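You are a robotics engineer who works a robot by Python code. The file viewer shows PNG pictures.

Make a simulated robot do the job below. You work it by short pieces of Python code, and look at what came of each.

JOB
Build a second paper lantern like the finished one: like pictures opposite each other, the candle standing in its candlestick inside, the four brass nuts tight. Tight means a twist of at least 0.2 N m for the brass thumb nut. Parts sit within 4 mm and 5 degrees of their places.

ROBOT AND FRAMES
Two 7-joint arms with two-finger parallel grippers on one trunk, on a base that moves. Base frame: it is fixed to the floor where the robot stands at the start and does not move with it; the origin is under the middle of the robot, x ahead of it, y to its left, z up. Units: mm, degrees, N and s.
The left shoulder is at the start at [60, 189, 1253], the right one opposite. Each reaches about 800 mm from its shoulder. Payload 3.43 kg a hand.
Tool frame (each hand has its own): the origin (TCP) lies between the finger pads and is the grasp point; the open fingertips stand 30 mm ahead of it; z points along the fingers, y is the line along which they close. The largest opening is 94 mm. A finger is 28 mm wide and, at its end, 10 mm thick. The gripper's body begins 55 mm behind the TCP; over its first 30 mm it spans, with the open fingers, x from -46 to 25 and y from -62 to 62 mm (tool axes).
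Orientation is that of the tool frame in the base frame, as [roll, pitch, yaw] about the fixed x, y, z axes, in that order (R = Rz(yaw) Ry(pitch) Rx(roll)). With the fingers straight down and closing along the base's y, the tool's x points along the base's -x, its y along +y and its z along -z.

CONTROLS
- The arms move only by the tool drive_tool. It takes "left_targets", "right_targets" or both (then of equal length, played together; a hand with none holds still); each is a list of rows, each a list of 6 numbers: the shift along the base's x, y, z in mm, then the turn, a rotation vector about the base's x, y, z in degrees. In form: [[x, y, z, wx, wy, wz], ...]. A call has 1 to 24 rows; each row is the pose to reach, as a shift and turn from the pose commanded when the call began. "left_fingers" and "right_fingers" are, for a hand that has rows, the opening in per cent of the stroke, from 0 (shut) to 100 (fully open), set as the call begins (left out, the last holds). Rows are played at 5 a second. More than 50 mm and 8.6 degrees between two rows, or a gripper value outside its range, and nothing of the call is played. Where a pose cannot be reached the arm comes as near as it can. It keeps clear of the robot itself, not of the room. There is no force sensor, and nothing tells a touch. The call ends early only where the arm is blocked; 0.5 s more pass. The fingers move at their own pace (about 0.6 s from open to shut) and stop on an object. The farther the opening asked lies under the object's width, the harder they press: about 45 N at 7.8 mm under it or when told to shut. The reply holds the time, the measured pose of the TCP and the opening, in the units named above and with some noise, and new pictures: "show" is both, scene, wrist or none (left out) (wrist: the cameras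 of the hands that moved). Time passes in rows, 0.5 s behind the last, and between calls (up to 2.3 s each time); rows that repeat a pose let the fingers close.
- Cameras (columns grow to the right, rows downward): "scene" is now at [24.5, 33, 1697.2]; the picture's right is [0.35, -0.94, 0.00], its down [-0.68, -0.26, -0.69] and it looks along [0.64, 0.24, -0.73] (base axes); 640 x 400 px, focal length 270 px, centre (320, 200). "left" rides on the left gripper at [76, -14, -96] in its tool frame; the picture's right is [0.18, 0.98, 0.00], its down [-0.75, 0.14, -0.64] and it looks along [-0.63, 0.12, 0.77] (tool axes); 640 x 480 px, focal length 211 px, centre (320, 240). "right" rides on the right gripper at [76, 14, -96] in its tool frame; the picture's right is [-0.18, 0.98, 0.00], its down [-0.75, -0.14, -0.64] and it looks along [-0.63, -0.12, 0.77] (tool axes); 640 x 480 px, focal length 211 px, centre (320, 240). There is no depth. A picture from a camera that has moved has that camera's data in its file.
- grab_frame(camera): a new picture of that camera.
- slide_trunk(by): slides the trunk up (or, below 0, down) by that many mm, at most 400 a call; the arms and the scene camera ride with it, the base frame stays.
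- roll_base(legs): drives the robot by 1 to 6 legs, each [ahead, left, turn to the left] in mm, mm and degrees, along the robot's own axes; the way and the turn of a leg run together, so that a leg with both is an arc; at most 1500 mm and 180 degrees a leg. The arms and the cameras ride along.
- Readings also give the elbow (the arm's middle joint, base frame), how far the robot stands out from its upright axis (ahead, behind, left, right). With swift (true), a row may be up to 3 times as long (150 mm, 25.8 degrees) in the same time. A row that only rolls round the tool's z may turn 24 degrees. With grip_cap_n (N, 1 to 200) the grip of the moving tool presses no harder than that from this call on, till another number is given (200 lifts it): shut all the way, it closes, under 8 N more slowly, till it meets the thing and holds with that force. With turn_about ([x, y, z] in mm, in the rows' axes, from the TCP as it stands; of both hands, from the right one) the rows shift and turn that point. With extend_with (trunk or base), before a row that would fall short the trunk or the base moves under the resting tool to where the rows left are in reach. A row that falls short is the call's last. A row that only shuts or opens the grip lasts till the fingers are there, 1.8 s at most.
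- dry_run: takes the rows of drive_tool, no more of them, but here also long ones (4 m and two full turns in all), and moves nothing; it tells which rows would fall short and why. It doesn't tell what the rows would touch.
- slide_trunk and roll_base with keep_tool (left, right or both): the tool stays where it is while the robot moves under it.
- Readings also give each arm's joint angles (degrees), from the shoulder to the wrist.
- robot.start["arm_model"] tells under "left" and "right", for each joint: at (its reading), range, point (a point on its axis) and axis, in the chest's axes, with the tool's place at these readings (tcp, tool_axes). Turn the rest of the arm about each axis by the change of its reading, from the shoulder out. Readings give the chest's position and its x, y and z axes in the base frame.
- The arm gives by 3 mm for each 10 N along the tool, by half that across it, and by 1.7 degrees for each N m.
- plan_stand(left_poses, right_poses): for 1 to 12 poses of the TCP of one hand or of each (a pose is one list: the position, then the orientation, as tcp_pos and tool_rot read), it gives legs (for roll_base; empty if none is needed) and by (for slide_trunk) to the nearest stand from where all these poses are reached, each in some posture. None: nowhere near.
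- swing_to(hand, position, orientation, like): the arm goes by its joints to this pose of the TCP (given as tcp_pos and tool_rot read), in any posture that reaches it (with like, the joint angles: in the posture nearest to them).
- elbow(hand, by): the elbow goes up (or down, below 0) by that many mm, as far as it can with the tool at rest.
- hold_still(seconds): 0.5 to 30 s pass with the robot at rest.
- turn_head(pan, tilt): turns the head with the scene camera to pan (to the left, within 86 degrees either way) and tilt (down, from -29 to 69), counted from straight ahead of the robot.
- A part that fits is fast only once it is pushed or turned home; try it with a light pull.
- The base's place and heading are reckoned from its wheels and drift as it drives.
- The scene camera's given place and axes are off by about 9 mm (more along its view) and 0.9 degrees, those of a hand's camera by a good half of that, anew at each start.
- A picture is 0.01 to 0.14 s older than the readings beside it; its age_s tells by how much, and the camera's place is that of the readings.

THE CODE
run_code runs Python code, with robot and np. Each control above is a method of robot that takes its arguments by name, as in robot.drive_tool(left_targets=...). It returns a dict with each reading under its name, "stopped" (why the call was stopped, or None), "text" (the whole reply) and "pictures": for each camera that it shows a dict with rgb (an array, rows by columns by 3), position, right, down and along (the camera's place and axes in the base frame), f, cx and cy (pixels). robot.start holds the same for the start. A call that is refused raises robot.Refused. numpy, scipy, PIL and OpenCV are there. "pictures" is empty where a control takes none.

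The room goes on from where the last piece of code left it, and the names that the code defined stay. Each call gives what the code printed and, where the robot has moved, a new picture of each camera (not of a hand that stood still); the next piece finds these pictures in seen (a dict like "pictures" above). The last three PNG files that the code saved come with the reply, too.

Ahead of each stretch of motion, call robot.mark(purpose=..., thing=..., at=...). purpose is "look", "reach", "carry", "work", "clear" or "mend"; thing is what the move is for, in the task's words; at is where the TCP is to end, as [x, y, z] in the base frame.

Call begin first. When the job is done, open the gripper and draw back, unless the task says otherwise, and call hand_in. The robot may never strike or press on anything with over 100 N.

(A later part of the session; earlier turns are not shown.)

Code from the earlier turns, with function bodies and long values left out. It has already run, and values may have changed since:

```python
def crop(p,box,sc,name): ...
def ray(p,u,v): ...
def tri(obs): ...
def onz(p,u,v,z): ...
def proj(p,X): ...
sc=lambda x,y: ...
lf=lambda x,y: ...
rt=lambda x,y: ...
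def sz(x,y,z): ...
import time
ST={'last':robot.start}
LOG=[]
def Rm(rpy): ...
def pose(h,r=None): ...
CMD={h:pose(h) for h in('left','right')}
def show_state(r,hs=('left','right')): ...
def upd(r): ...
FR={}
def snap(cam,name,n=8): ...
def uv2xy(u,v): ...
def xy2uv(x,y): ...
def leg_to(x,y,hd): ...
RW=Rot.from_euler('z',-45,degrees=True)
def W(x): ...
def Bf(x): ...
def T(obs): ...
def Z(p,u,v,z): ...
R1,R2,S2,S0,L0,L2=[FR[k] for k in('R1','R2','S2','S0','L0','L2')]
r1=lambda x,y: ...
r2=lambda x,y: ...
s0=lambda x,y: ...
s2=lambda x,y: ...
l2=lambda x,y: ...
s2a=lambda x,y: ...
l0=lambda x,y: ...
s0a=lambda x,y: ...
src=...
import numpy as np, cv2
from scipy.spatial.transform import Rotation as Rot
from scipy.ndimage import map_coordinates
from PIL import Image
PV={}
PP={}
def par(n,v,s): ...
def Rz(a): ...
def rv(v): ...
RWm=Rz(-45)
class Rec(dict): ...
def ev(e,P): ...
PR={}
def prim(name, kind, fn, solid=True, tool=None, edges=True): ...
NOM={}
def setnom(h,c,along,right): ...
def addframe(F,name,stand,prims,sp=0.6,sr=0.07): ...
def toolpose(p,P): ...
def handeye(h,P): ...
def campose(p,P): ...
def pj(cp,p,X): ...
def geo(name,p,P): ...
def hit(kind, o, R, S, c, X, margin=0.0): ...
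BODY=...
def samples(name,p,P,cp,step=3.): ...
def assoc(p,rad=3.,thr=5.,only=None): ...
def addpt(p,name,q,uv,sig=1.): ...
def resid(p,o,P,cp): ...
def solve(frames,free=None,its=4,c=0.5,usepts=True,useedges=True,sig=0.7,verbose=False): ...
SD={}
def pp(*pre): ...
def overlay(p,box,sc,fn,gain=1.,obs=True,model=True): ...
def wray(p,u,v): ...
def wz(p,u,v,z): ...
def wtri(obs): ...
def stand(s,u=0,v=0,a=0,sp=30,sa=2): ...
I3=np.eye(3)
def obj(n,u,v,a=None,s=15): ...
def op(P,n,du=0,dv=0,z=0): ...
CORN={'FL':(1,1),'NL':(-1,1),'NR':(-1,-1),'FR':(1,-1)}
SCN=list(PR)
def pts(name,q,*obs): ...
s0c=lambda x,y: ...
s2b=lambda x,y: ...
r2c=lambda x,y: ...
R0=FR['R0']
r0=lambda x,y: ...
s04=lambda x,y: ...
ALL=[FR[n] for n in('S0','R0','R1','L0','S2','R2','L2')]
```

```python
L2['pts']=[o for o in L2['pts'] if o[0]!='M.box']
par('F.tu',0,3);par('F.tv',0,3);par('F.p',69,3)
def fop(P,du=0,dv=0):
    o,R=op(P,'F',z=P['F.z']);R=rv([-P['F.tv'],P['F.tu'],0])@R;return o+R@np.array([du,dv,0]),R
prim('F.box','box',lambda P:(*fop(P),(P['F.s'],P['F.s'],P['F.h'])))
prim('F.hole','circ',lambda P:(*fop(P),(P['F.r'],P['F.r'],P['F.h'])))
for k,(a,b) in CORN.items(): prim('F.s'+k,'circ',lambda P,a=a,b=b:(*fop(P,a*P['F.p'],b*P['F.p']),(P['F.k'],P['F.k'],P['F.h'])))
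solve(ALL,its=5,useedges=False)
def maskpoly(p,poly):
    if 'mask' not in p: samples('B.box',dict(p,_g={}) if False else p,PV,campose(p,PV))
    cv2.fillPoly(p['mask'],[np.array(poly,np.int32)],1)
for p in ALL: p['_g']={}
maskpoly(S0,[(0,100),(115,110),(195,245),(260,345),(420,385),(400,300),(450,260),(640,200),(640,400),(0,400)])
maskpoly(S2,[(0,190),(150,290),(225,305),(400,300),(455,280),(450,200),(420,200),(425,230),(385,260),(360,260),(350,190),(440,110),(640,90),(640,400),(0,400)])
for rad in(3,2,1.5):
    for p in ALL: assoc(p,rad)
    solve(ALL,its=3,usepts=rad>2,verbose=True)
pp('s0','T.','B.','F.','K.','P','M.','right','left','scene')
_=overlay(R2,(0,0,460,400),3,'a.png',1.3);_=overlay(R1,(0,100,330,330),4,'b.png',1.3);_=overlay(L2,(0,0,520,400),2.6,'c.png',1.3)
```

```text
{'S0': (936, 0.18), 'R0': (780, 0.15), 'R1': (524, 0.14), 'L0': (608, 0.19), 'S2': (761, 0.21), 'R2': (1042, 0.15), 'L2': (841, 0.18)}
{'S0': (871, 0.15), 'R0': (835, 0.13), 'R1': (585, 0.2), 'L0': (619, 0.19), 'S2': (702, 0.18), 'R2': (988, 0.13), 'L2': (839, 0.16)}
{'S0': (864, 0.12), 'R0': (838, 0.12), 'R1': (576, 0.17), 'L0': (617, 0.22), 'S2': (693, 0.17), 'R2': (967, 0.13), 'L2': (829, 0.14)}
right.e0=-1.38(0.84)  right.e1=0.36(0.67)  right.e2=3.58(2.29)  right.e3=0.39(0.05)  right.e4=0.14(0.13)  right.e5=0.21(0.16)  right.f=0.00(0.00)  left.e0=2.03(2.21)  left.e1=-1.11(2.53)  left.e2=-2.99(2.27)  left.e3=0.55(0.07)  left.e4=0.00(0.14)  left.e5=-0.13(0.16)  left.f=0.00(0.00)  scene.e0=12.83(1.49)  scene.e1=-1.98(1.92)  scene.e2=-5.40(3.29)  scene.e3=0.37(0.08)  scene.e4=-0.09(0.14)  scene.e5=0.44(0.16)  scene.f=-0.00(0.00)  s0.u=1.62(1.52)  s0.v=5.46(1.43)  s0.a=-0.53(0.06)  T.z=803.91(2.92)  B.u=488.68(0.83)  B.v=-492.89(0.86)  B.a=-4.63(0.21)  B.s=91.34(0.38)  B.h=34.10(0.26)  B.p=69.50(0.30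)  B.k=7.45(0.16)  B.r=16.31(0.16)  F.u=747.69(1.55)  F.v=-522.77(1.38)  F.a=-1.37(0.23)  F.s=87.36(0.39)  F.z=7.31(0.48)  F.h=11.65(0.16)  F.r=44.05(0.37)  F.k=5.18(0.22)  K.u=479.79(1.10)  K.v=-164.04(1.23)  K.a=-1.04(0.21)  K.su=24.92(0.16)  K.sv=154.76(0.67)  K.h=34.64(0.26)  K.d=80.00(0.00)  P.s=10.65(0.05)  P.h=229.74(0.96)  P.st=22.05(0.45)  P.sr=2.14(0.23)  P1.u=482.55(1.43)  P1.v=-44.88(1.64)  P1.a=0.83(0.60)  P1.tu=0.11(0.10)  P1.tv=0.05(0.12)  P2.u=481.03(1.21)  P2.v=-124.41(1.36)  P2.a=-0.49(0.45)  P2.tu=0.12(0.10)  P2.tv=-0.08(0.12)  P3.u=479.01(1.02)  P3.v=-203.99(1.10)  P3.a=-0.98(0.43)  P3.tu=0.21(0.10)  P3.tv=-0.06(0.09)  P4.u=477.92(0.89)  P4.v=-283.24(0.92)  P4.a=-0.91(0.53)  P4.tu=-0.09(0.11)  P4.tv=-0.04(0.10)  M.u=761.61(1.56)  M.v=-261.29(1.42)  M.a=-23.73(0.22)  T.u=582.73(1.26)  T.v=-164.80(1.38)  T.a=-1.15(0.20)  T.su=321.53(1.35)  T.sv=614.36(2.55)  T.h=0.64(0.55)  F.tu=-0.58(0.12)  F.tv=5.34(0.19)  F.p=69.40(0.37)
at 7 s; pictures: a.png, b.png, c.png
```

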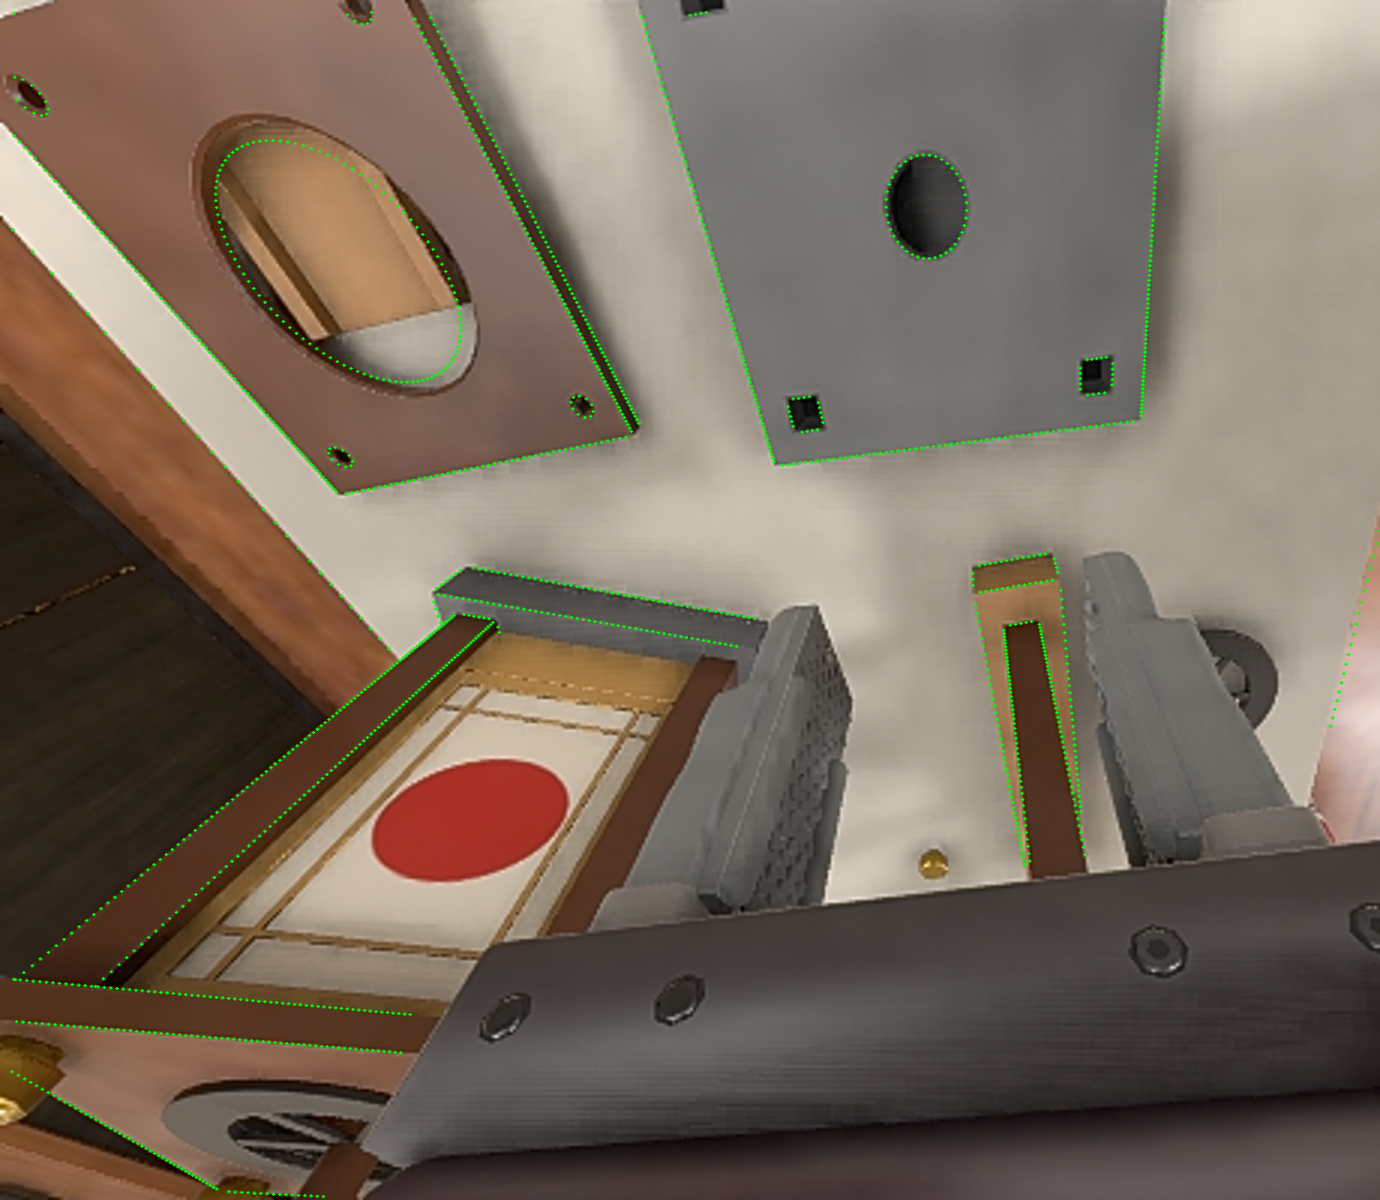

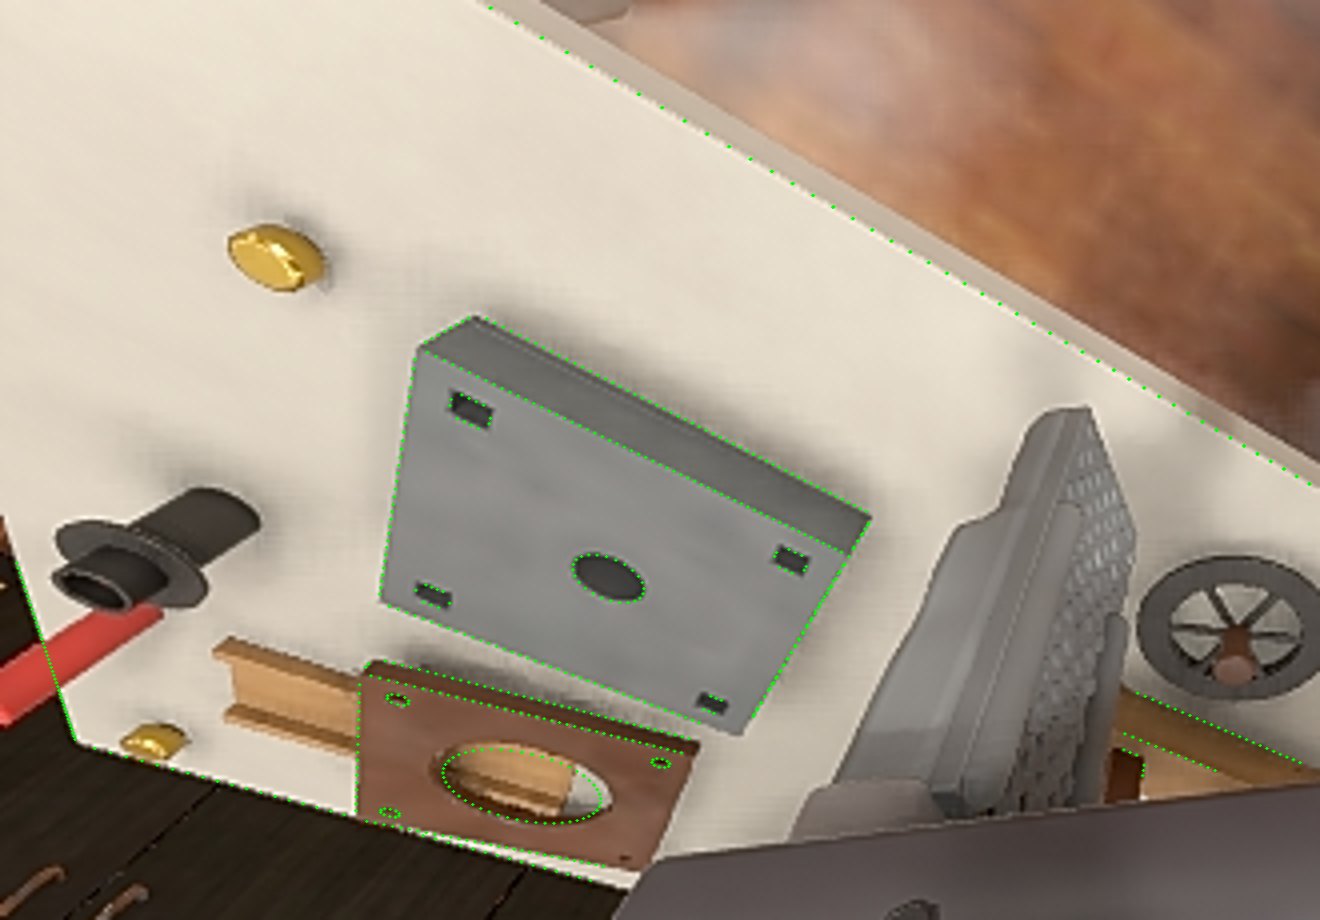

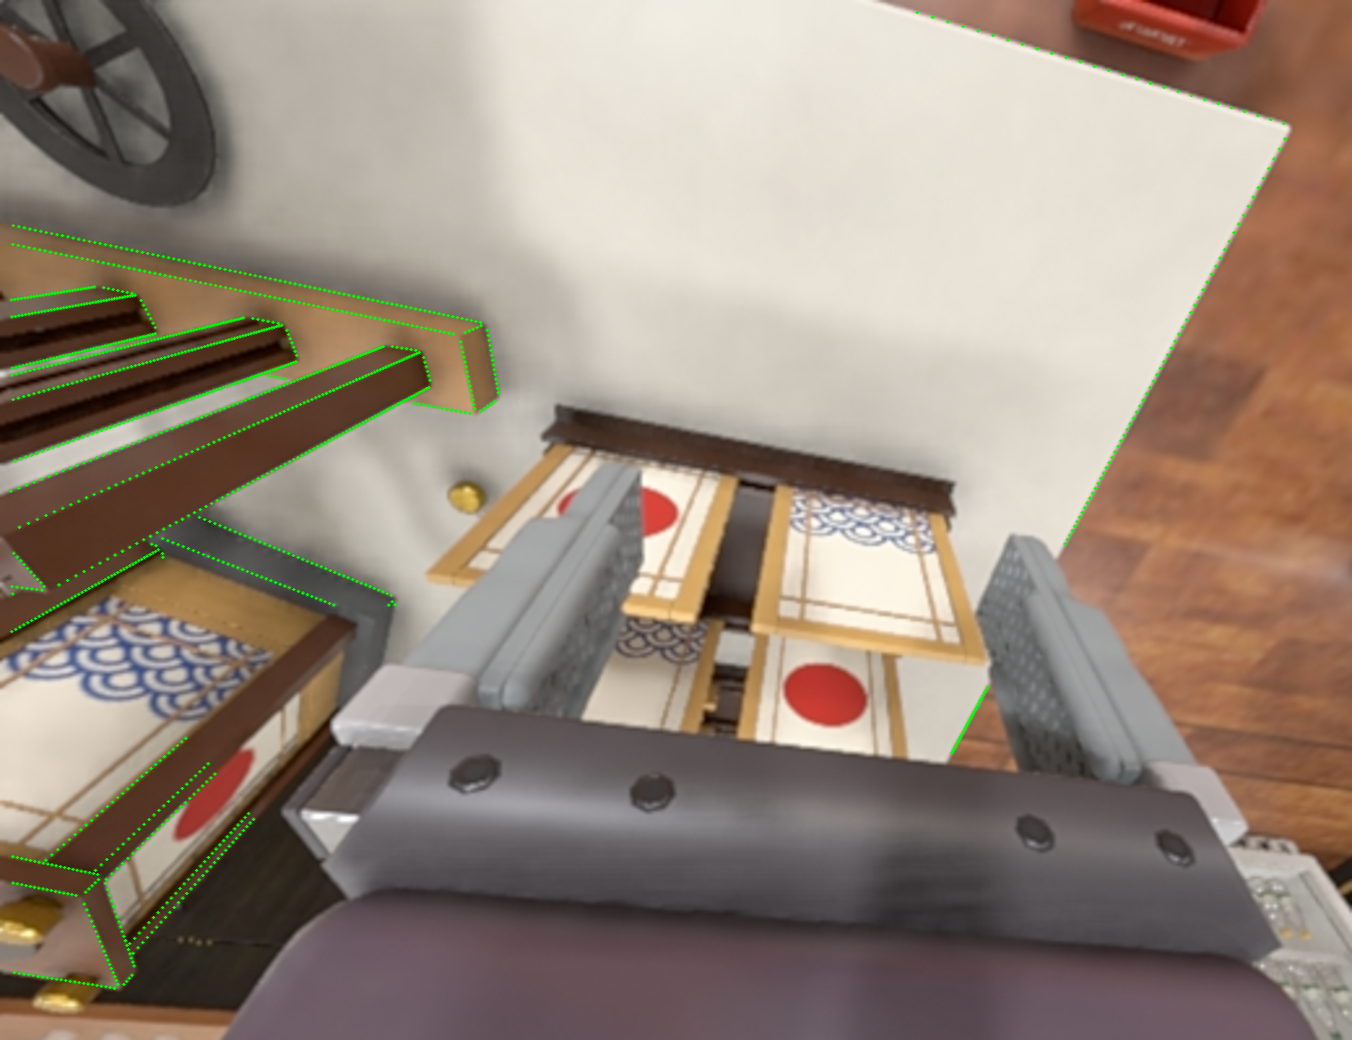

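```python
par('T.h',22,0);PR['T.box']['kind']='rect';par('F.r',49,3)
print('cup',wtri([r1(115,536),s0(768,418),s2(958,523)]),'candle top',wtri([s0(707,218),s2(977,455)]),wz(*s0(675,325),804),wz(*s2(961,478),804),wz(*r1(185,565),804),wz(*r1(272,440),804))
print('nuts',wtri([r1(330,125),s0(941,812),s2(954,661)]),wtri([r1(185,735),s0(530,158)]),wtri([s2b(302,400),s0a(730,133),l0(702,617)]),wtri([r2(622,578),l2(356,385)]))
print('knob',wtri([s04(683,668),l0(238,393),r0(513,291),(R1,309,267.5),l2(12,45)]))
```

```text
cup (array([ 591.1, -680.6,  867.5]), [2.5, 1.7, 4.1]) candle top (array([ 708.4, -733.5,  878.9]), [0.1, 0.1]) [ 707.9 -732.5  804. ] [ 709.8 -734.2  804. ] [ 708.1 -726.8  804. ] [ 593.8 -685.   804. ]
nuts (array([ 402.5, -643. ,  814.3]), [2.1, 0.6, 1.9]) (array([ 843.1, -732. ,  816.6]), [0.7, 0.7]) (array([858.3, -50.8, 814.4]), [1.5, 0.6, 1.3]) (array([589.7, -47.9, 816.2]), [1.0, 1.0])
knob (array([ 367.5, -189.4,  841.1]), [3.7, 1.4, 0.8, 0.9, 0.7])
at 7 s; pictures: none, as the robot has not moved
```

```python
def cyl(name,n,z0,h,r,**k): prim(name,'cyl',lambda P:(*op(P,n,z=ev(z0,P)),(P[r],P[r],ev(h,P))),**k)
obj('C',592,-682);par('C.r',15,2);par('C.h1',44,5);par('C.rd',28,3);par('C.hd',3,1);par('C.rc',14,2);par('C.hc',18,4);par('C.ri',11,2)
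def mk_stick(n,zf):
    cyl(n+'.stem',n,zf,'C.h1','C.r');cyl(n+'.dish',n,lambda P:ev(zf,P)+P['C.h1'],'C.hd','C.rd');cyl(n+'.cup',n,lambda P:ev(zf,P)+P['C.h1']+P['C.hd'],'C.hc','C.rc',edges='nobot')
    prim(n+'.in','circ',lambda P:(*op(P,n,z=ev(zf,P)+P['C.h1']+P['C.hd']),(P['C.ri'],P['C.ri'],P['C.hc'])))
    return [n+'.stem',n+'.dish',n+'.cup',n+'.in']
new=mk_stick('C',0)
obj('D',708.5,-733.5);par('D.r',10,2);par('D.h',75,6);cyl('D.c','D',0,'D.h','D.r');new+=['D.c']
par('N.r',12,2);par('N.h',15,4)
for i,(u,v) in enumerate([(402.5,-643),(843,-732),(858.3,-50.8),(589.7,-48)]): obj(f'N{i+1}',u,v);cyl(f'N{i+1}.c',f'N{i+1}',0,'N.h','N.r');new+=[f'N{i+1}.c']
obj('V',367.5,-189.4);par('V.z',8,4);par('V.h',3,1);par('V.r',56,4);par('V.ri',37,4);par('V.kr',10,2);par('V.kh',26,4)
cyl('V.ring','V','V.z','V.h','V.r');prim('V.in','circ',lambda P:(*op(P,'V',z=P['V.z']),(P['V.ri'],P['V.ri'],P['V.h'])));cyl('V.knob','V',lambda P:P['V.z']+P['V.h'],'V.kh','V.kr',edges='nobot');new+=['V.ring','V.in','V.knob']
SCN+=new
for p in ALL: p['prims']=list(SCN)
small=('C.','D.','N','V.')
for rad in(3,3,2,1.5):
    for p in ALL: assoc(p,rad,only=small+('F.','T.'))
    solve(ALL,its=3,usepts=False,free=lambda n:n.startswith(small+('F.',)))
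pp(*small,'F.')
_=overlay(R1,(0,140,120,300),7,'a.png',1.5);_=overlay(R0,(440,90,560,200),8,'b.png',1.5);_=overlay(S0,(370,160,445,260),10,'c.png',1.5)
```

```text
F.u=747.81(0.25)  F.v=-522.76(0.12)  F.a=-1.37(0.11)  F.s=87.37(0.11)  F.z=7.02(0.30)  F.h=11.65(0.07)  F.r=49.67(0.17)  F.k=5.10(0.22)  F.tu=-0.60(0.10)  F.tv=5.34(0.17)  F.p=69.40(0.23)  C.u=591.31(0.58)  C.v=-682.16(0.40)  C.r=15.38(0.31)  C.h1=44.08(0.65)  C.rd=27.45(0.27)  C.hd=2.29(0.63)  C.rc=13.61(0.34)  C.hc=18.84(0.50)  C.ri=11.68(0.43)  D.u=706.72(1.07)  D.v=-730.57(0.71)  D.r=10.67(0.27)  D.h=76.61(1.76)  N.r=12.08(0.19)  N.h=13.46(0.45)  N1.u=401.18(0.50)  N1.v=-643.24(0.44)  N2.u=844.35(1.22)  N2.v=-733.36(0.71)  N3.u=858.37(0.82)  N3.v=-50.29(0.70)  N4.u=590.12(0.49)  N4.v=-46.82(0.48)  V.u=367.09(0.10)  V.v=-189.67(0.09)  V.z=7.22(0.27)  V.h=1.16(0.31)  V.r=59.01(0.09)  V.ri=38.73(0.16)  V.kr=10.77(0.27)  V.kh=29.01(0.53)
at 7 s; pictures: a.png, b.png, c.png
```

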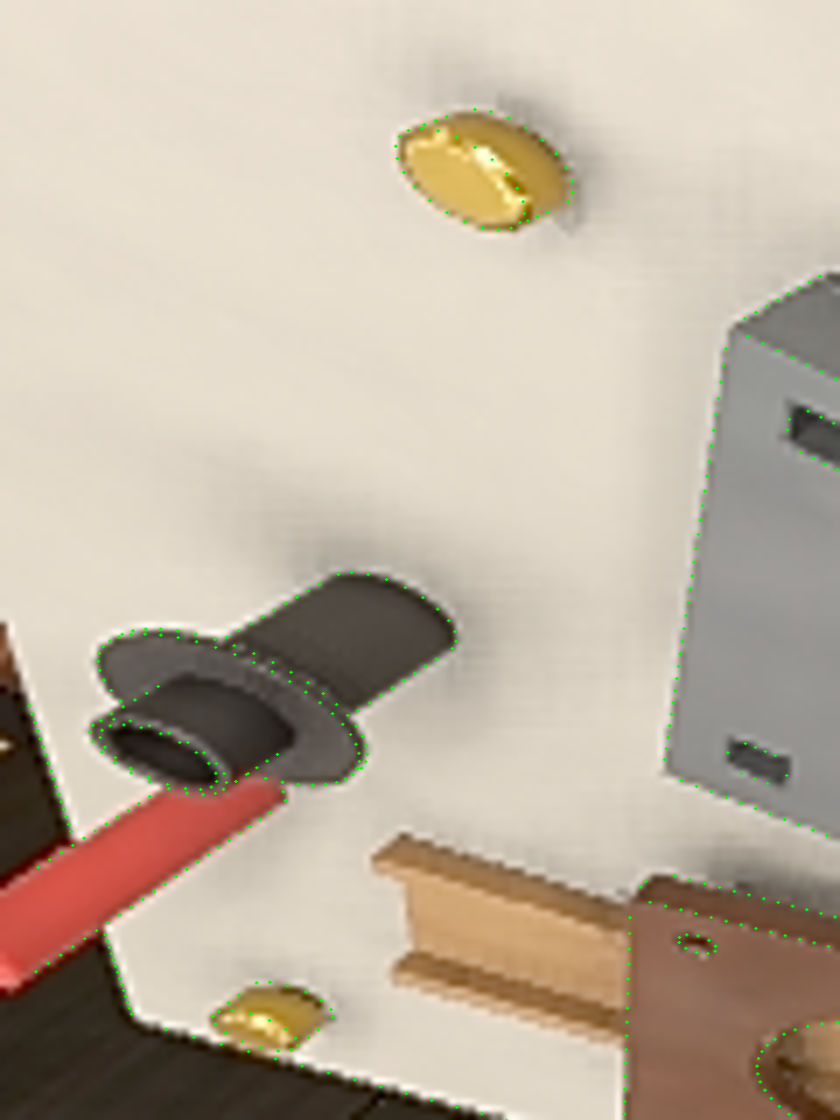

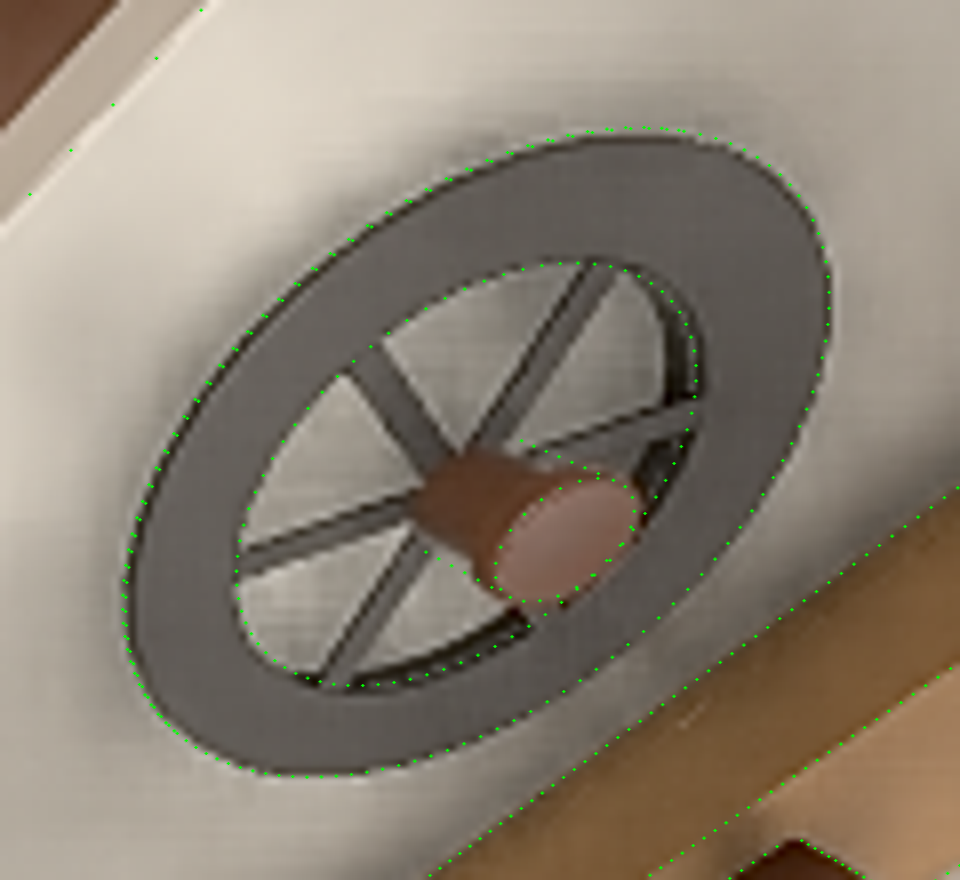

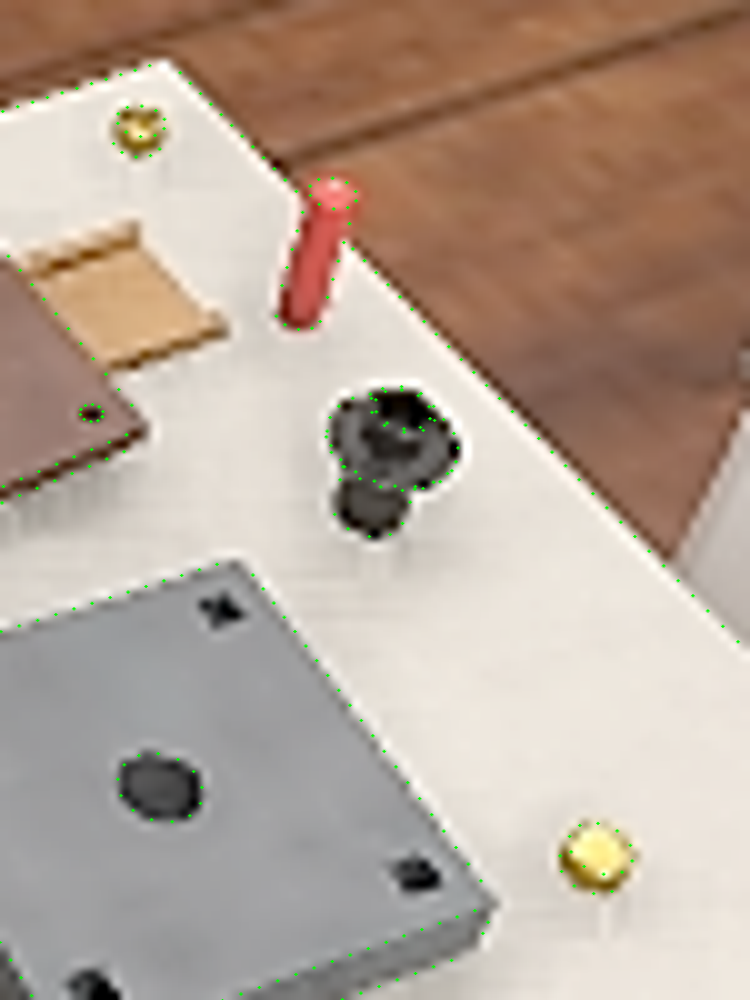

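```python
src2=r'''
from scipy.spatial.transform import Slerp
RD=np.diag([-1.,1,-1])
def Rt(yaw,tilt=0): return Rz(yaw)@RD@rv([0,tilt,0])
def wpose(h,r=None):
    r=r or ST['last'];return RWm@np.array(r[h+'_tcp_pos']),RWm@Rot.from_euler('xyz',r[h+'_tool_rot'],degrees=True).as_matrix()
def rvec(R): return Rot.from_matrix(R).as_rotvec(degrees=True)
def mkpath(start,wps,v=45.,w=8.,blend=30.,acc=16.,vend=None):
    # wps: (t,R[,vmax]); rounded corners, eased ends; returns the poses of the rows
    K=[start]+[x[:2] for x in wps];vs=[x[2] if len(x)>2 else v for x in wps]
    Ls=[max(np.linalg.norm(b[0]-a[0]),np.linalg.norm(rvec(b[1]@a[1].T))*vv/w,1e-3) for a,b,vv in zip(K,K[1:],vs)]
    cs=np.r_[0,np.cumsum(Ls)];n=int(max(cs[-1]*2,60));s=np.linspace(0,cs[-1],n);Pt=np.array([k[0] for k in K])
    def at(x): return np.stack([np.interp(x,cs,Pt[:,i]) for i in range(3)],-1)
    X=at(s);sl=Slerp(cs,Rot.from_matrix(np.array([k[1] for k in K])));Rr=sl(s)
    for i in range(1,len(K)-1):
        b=min(blend,Ls[i-1]/2,Ls[i]/2);m=np.abs(s-cs[i])<b;t=((s[m]-cs[i]+b)/(2*b))[:,None]
        X[m]=(1-t)**2*at(cs[i]-b)+2*t*(1-t)*Pt[i]+t**2*at(cs[i]+b)
    vm=np.array(vs,float)[np.clip(np.searchsorted(cs,s)-1,0,len(vs)-1)];ds=s[1];v0=min(acc/2,vm[0]);ve=min(vend or acc/3,vm[-1]);vm[0]=v0;vm[-1]=ve
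    for i in range(1,n): vm[i]=min(vm[i],np.sqrt(vm[i-1]**2+2*acc*ds))
    for i in range(n-2,-1,-1): vm[i]=min(vm[i],np.sqrt(vm[i+1]**2+2*acc*ds))
    tt=np.r_[0,np.cumsum(ds*2/(vm[1:]+vm[:-1]))];N=max(int(np.ceil(tt[-1])),1);ss=np.interp(np.arange(1,N+1)*tt[-1]/N,tt,s);ss=np.minimum(ss,cs[-1])
    return [(np.array([np.interp(x,s,X[:,i]) for i in range(3)]),sl(x).as_matrix()) for x in ss]
def torows(c,poses): return [[float(x) for x in np.r_[RWm.T@(t-c[0]),RWm.T@rvec(R@c[1].T)]] for t,R in poses]
def play(paths,fingers={},**kw):
    n=max(len(p) for p in paths.values());paths={h:p+[p[-1]]*(n-len(p)) for h,p in paths.items()}
    k=int(np.ceil(n/24));per=int(np.ceil(n/k))
    for i in range(0,n,per):
        a={h+'_targets':torows(CMD[h],p[i:i+per]) for h,p in paths.items()}
        if i==0: a.update({h+'_fingers':float(np.clip(f/94*100,0,100)) for h,f in fingers.items()});a.update(kw)
        elif kw.get('swift'): a['swift']=True
        r=upd(robot.drive_tool(**a))
        for h,p in paths.items(): CMD[h]=p[i:i+per][-1]
        if r['stopped'] or 'short' in r['text']:
            print('!!!',r['text']);ST['bad']=True;raise RuntimeError('stopped')
    for h in paths: rep(h)
    return r
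def rep(h):
    r=ST['last'];t,R=wpose(h);print(f"t={r['time_s']} {h} W",t.round(1),'-cmd',(t-CMD[h][0]).round(1),rvec(R@CMD[h][1].T).round(2),'w',r[h+'_width'],'q',r[h+'_joint angles'],'chest z',r['chest position'][2])
def go(h,wps,f=None,cap=None,hold=0,**k):
    p=mkpath(CMD[h],[(np.array(x[0],float),)+tuple(x[1:]) for x in wps],**k);p+=[p[-1]]*hold
    return play({h:p},{} if f is None else {h:f},**({} if cap is None else {'grip_cap_n':cap}))
def grip(h,f,cap=None,n=1): return play({h:[CMD[h]]*n},{h:f},**({} if cap is None else {'grip_cap_n':cap}))
def dry(h,wps,**k):
    p=mkpath(CMD[h],[(np.array(x[0],float),)+tuple(x[1:]) for x in wps],**k)
    if len(p)>24: p=[p[int(round(i))] for i in np.linspace(0,len(p)-1,24)]
    r=robot.dry_run(**{h+'_targets':torows(CMD[h],p)});print(r['text']);return r
def mark(purpose,thing,t): robot.mark(purpose=purpose,thing=thing,at=[round(float(x),1) for x in RWm.T@np.array(t,float)])
def look(cam,name,st=None,prims=None,rads=(5,3,2),n=8):
    p=snap(cam,name,n);addframe(FR,name,st or ST['stand'],SCN if prims is None else prims)
    if cam in CMD: p['cmd']=CMD[cam]
    for rad in rads:
        assoc(p,rad);s=solve([p],free=lambda n:n.startswith(name+'.'),its=3,c=rad/4,usepts=False)
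    if rads: print(name,s,[round(PV[f'{name}.n{i}'],2) for i in range(6)])
    ALL.append(p);return p
'''
open('mot.py','w').write(src2);exec(src2)
ST['stand']='s1'
for h,n in(('right','R2'),('left','L2')):
    a=wpose(h,LOG[-2]);CMD[h]=((a[0]+2*FR[n]['t0'])/3,Rot.from_matrix([a[1],FR[n]['R0'],FR[n]['R0']]).mean().as_matrix());print(CMD[h][0].round(1),rvec(CMD[h][1]@RD).round(2))
t=np.array([PV['C.u'],PV['C.v'],965])
r=dry('right',[(t,Rt(55))]);print(r.keys())
mark('reach','candlestick',t-[0,0,80])
go('right',[(t,Rt(55))])
R3=look('right','R3')
_=overlay(R3,(0,0,640,340),2.2,'a.png',1.3)
```

```text
[ 492.  -419.9 1074.3] [-3.00e-02  1.40e-01  8.93e+01]
[ 417.5  221.5 1118.7] [-0.1   0.09 -0.5 ]
every row is in reach
dict_keys(['stopped', 'text', 'every row is in reach', 'pictures'])
t=10.3 right W [ 592.7 -680.8  965.4] -cmd [1.4 1.4 0.4] [-0.  -0.  -0.1] w 56.1 q [30.4, 38.7, 33.2, 80.1, 0.1, 28.0, -86.0] chest z 1253.3
R3 {'R3': (1408, 0.27)} [np.float64(-0.82), np.float64(1.36), np.float64(0.65), np.float64(0.05), np.float64(-0.0), np.float64(0.12)]
at 10 s; pictures: scene, right, a.png
```

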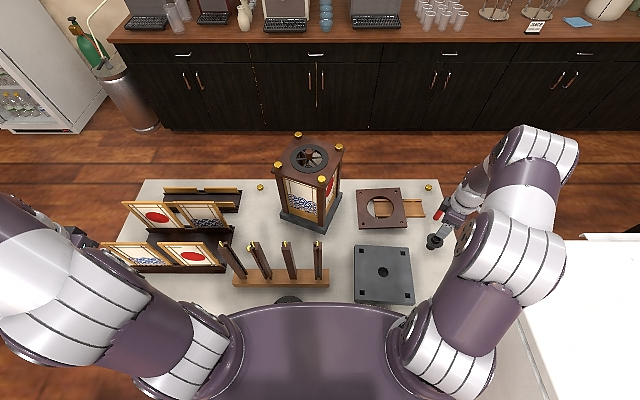

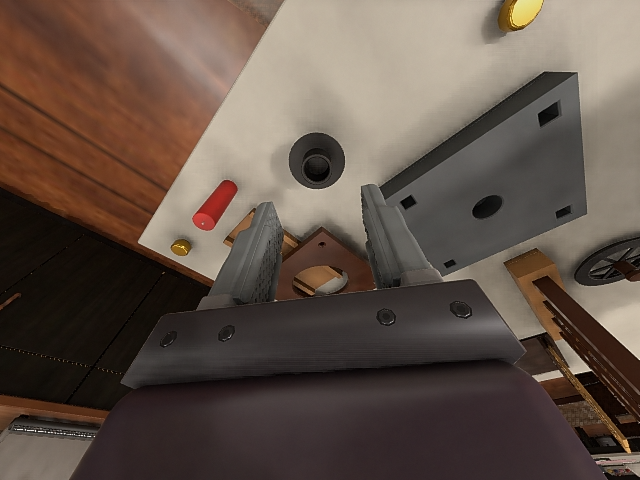

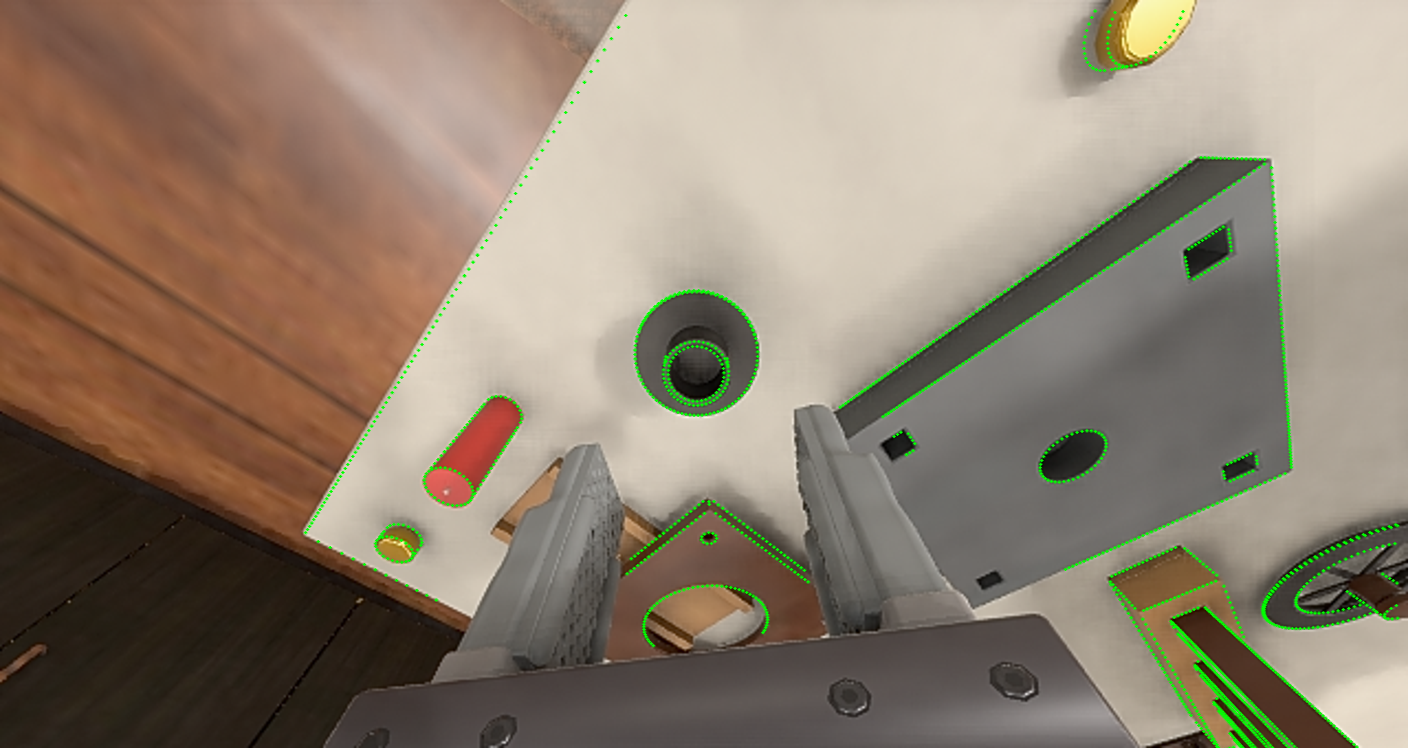

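```python
S3=look('scene','S3',rads=());maskpoly(S3,[(0,190),(150,290),(225,305),(400,300),(430,280),(447,235),(445,200),(520,120),(640,90),(640,400),(0,400)]) if S3.setdefault('_g',{}) is not None else 0
addpt(R3,'N1.c',(0,0,1),(525,9),2)
def refit(frames=None,rads=(3,2,1.5),its=2,free=None):
    frames=frames or ALL
    for rad in rads:
        for p in frames: assoc(p,rad)
        s=solve(frames,its=its,usepts=False,free=free)
    print(s)
solve([R3],free=lambda n:n.startswith('N1'),useedges=False)
t0=time.time();refit(rads=(4,3,2,1.5));print(time.time()-t0)
pp('s0','T.','B.','F.','K.','P.','C.','D.','N','right','left','scene','R2.','R3.')
_=overlay(R3,(190,170,450,330),5.5,'a.png',1.3,model=False);_=overlay(R0,(130,160,530,350),3.6,'b.png',1.3,model=False)
_=overlay(R3,(500,80,600,150),10,'c.png',1.8,model=False)
```

```text
{'S0': (1026, 0.15), 'R0': (944, 0.12), 'R1': (789, 0.19), 'L0': (790, 0.23), 'S2': (807, 0.17), 'R2': (1043, 0.13), 'L2': (958, 0.19), 'R3': (1427, 0.15), 'S3': (1014, 0.17)}
9.908811569213867
right.e0=-1.01(0.68)  right.e1=0.31(0.60)  right.e2=4.39(2.24)  right.e3=0.36(0.04)  right.e4=0.18(0.09)  right.e5=0.16(0.11)  right.f=-0.00(0.00)  left.e0=2.62(1.68)  left.e1=0.64(1.64)  left.e2=-3.38(2.23)  left.e3=0.59(0.06)  left.e4=0.06(0.10)  left.e5=-0.15(0.11)  left.f=0.00(0.00)  scene.e0=12.36(1.12)  scene.e1=-2.00(1.71)  scene.e2=-6.82(2.83)  scene.e3=0.38(0.07)  scene.e4=-0.11(0.10)  scene.e5=0.43(0.11)  scene.f=-0.00(0.00)  s0.u=0.43(1.11)  s0.v=5.63(1.09)  s0.a=-0.57(0.05)  T.z=802.14(2.45)  B.u=488.94(0.64)  B.v=-493.55(0.64)  B.a=-4.57(0.13)  B.s=91.80(0.21)  B.h=33.68(0.17)  B.p=69.75(0.17)  B.k=7.42(0.12)  B.r=16.38(0.13)  F.u=749.28(0.96)  F.v=-523.60(0.93)  F.a=-1.34(0.16)  F.s=87.78(0.22)  F.z=6.85(0.33)  F.h=11.62(0.15)  F.r=50.41(0.19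)  F.k=5.10(0.19)  K.u=479.88(0.98)  K.v=-163.64(1.00)  K.a=-1.01(0.14)  K.su=25.03(0.11)  K.sv=155.34(0.40)  K.h=34.53(0.20)  K.d=80.00(0.00)  P.s=10.72(0.03)  P.h=231.14(0.55)  P.st=21.85(0.43)  P.sr=2.26(0.21)  T.u=583.12(1.05)  T.v=-165.05(1.08)  T.a=-1.15(0.13)  T.su=323.19(0.77)  T.sv=617.70(1.42)  T.h=22.00(0.55)  R2.n0=-0.13(0.48)  R2.n1=-0.34(0.49)  R2.n2=0.09(0.37)  R2.n3=-0.05(0.05)  R2.n4=0.00(0.05)  R2.n5=-0.01(0.05)  F.tu=-0.61(0.11)  F.tv=5.30(0.14)  F.p=69.69(0.25)  C.u=591.55(0.82)  C.v=-683.33(0.80)  C.r=15.42(0.28)  C.h1=45.03(0.53)  C.rd=27.61(0.11)  C.hd=2.10(0.55)  C.rc=12.06(0.15)  C.hc=17.82(0.40)  C.ri=11.84(0.17)  D.u=707.42(1.08)  D.v=-731.88(0.99)  D.r=10.75(0.10)  D.h=78.17(0.53)  N.r=12.09(0.13)  N.h=14.08(0.31)  N1.u=399.73(0.77)  N1.v=-642.25(0.73)  N2.u=846.56(1.37)  N2.v=-734.52(1.22)  N3.u=859.74(1.67)  N3.v=-48.86(1.65)  N4.u=590.23(1.31)  N4.v=-45.60(1.33)  R3.n0=-0.14(0.52)  R3.n1=0.22(0.53)  R3.n2=0.08(0.40)  R3.n3=0.02(0.05)  R3.n4=-0.03(0.05)  R3.n5=0.07(0.05)
at 10 s; pictures: a.png, b.png, c.png
```

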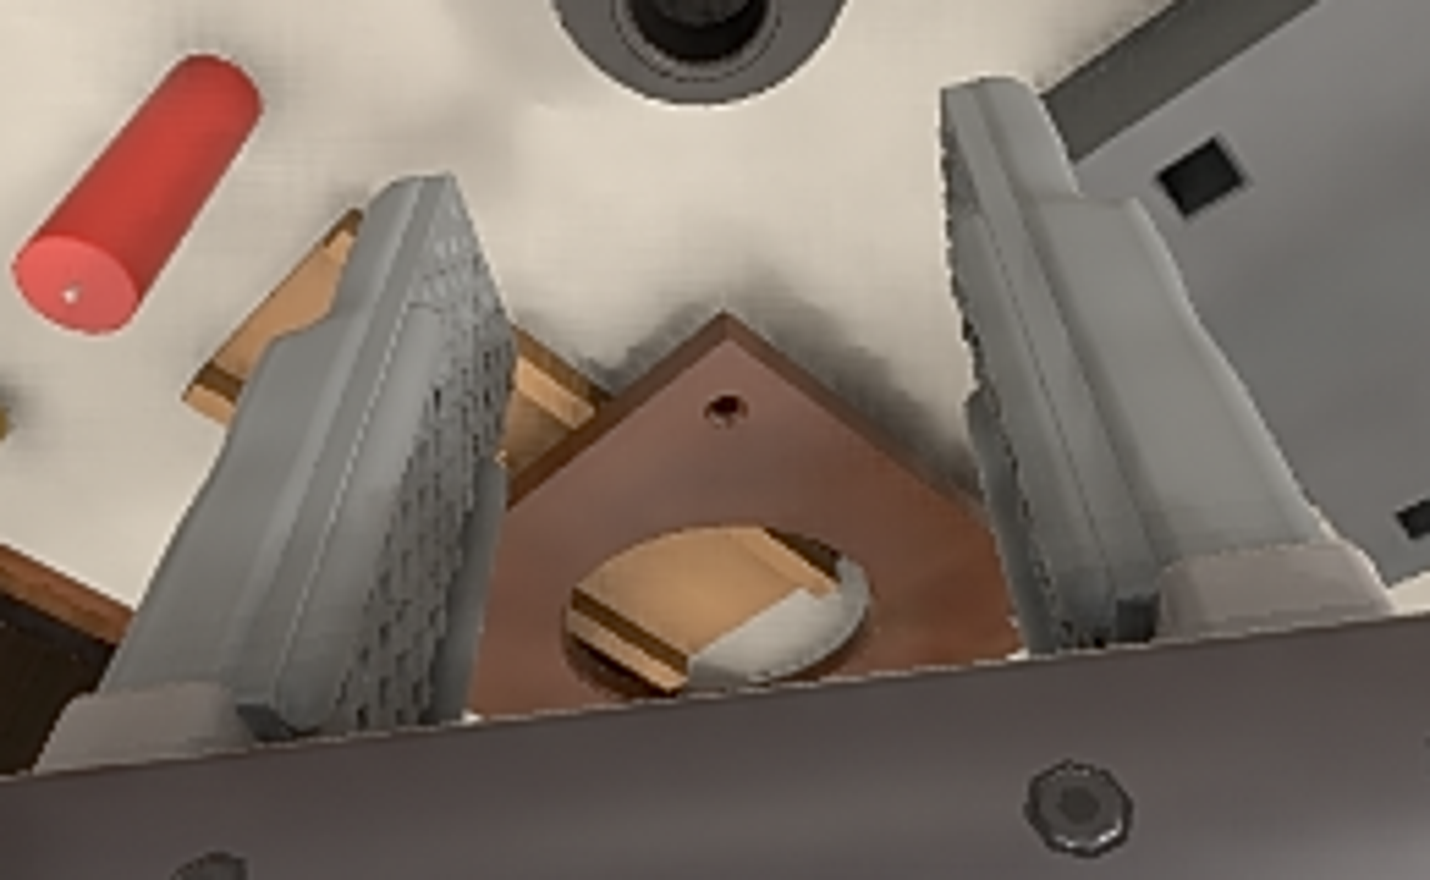

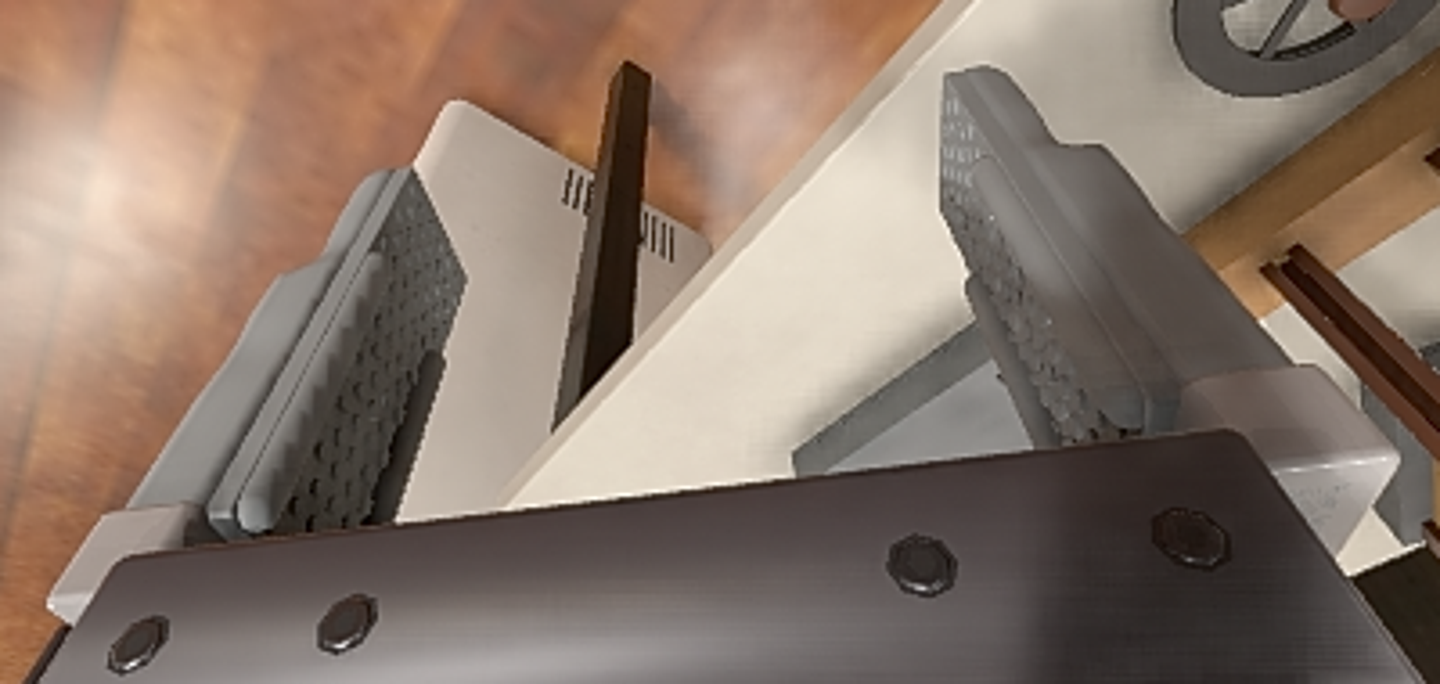

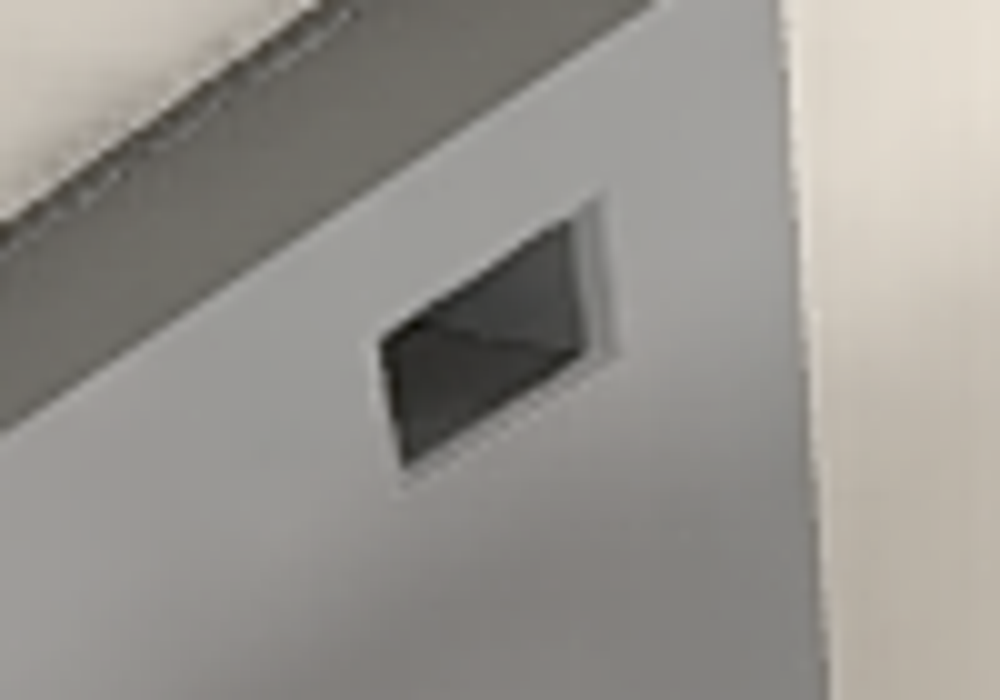

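```python
par('G.x',12,3);par('G.y',0,2);par('G.z',30,.3)
def tipprim(w):
    n=f'G.tip{w:.1f}';prim(n,'rect',lambda P:((0,0,0),I3,(P['G.x'],w/2+P['G.y'],P['G.z'])),tool=1,edges=False,solid=False);return n
def tips(p,L):
    n=tipprim(p['w']);p['pts']=[o for o in p['pts'] if not o[0].startswith('G.tip')]
    for q,uv in L: addpt(p,n,q,uv,.5)
for p in ALL: p['pts']=[]
tips(R3,[((1,-1,1),(272.4,201.8)),((-1,-1,1),(283.8,231.8)),((1,1,1),(361.1,186.2))])
tips(R0,[((1,-1,1),(244.7,206.9)),((-1,-1,1),(259.7,236.9)),((1,1,1),(391.9,180.6)),((-1,1,1),(391.1,218.3))])
_=overlay(L2,(130,160,530,350),3.6,'a.png',1.0,model=False)
solve(ALL,its=3);pp('G.','right','T.z','B.')
for p in(R0,R3): print([round(float(resid(p,o,PV,campose(p,PV))[0]),2) for o in p['pts']])
def tool_on(p,u,v,axis,val):
    c,R=handeye(p['cam'],PV);d=R@np.array([(u-320)/p['f'],(v-240)/p['f'],1]);return (c+d*(val-c[axis])/d[axis]).round(1)
print('rib start/end',tool_on(R3,190+412/5.5,170+305/5.5,1,-28.5),tool_on(R3,190+310/5.5,170+730/5.5,1,-28),tool_on(R3,190+500/5.5,170+460/5.5,1,-27),tool_on(R3,190+968/5.5,170+400/5.5,1,27))
```

```text
right.e0=-1.02(0.54)  right.e1=-0.16(0.25)  right.e2=4.32(0.88)  right.e3=0.36(0.04)  right.e4=0.20(0.08)  right.e5=0.12(0.09)  right.f=-0.00(0.00)  T.z=802.07(1.12)  B.u=489.27(0.47)  B.v=-493.69(0.55)  B.a=-4.53(0.11)  B.s=91.84(0.20)  B.h=33.70(0.17)  B.p=69.80(0.16)  B.k=7.44(0.12)  B.r=16.39(0.13)  G.x=13.29(0.17)  G.y=0.80(0.29)  G.z=30.00(0.30)
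[0.18, -0.53, -0.23, 0.11, 0.17, 0.41, -0.22, -1.43]
[-0.21, -0.14, 0.24, 1.45, -0.17, 0.17]
rib start/end [ 12.9 -28.5   3.8] [  8.8 -28.  -43.3] [-11.1 -27.    5.7] [-14.8  27.    8.7]
at 10 s; pictures: a.png
```

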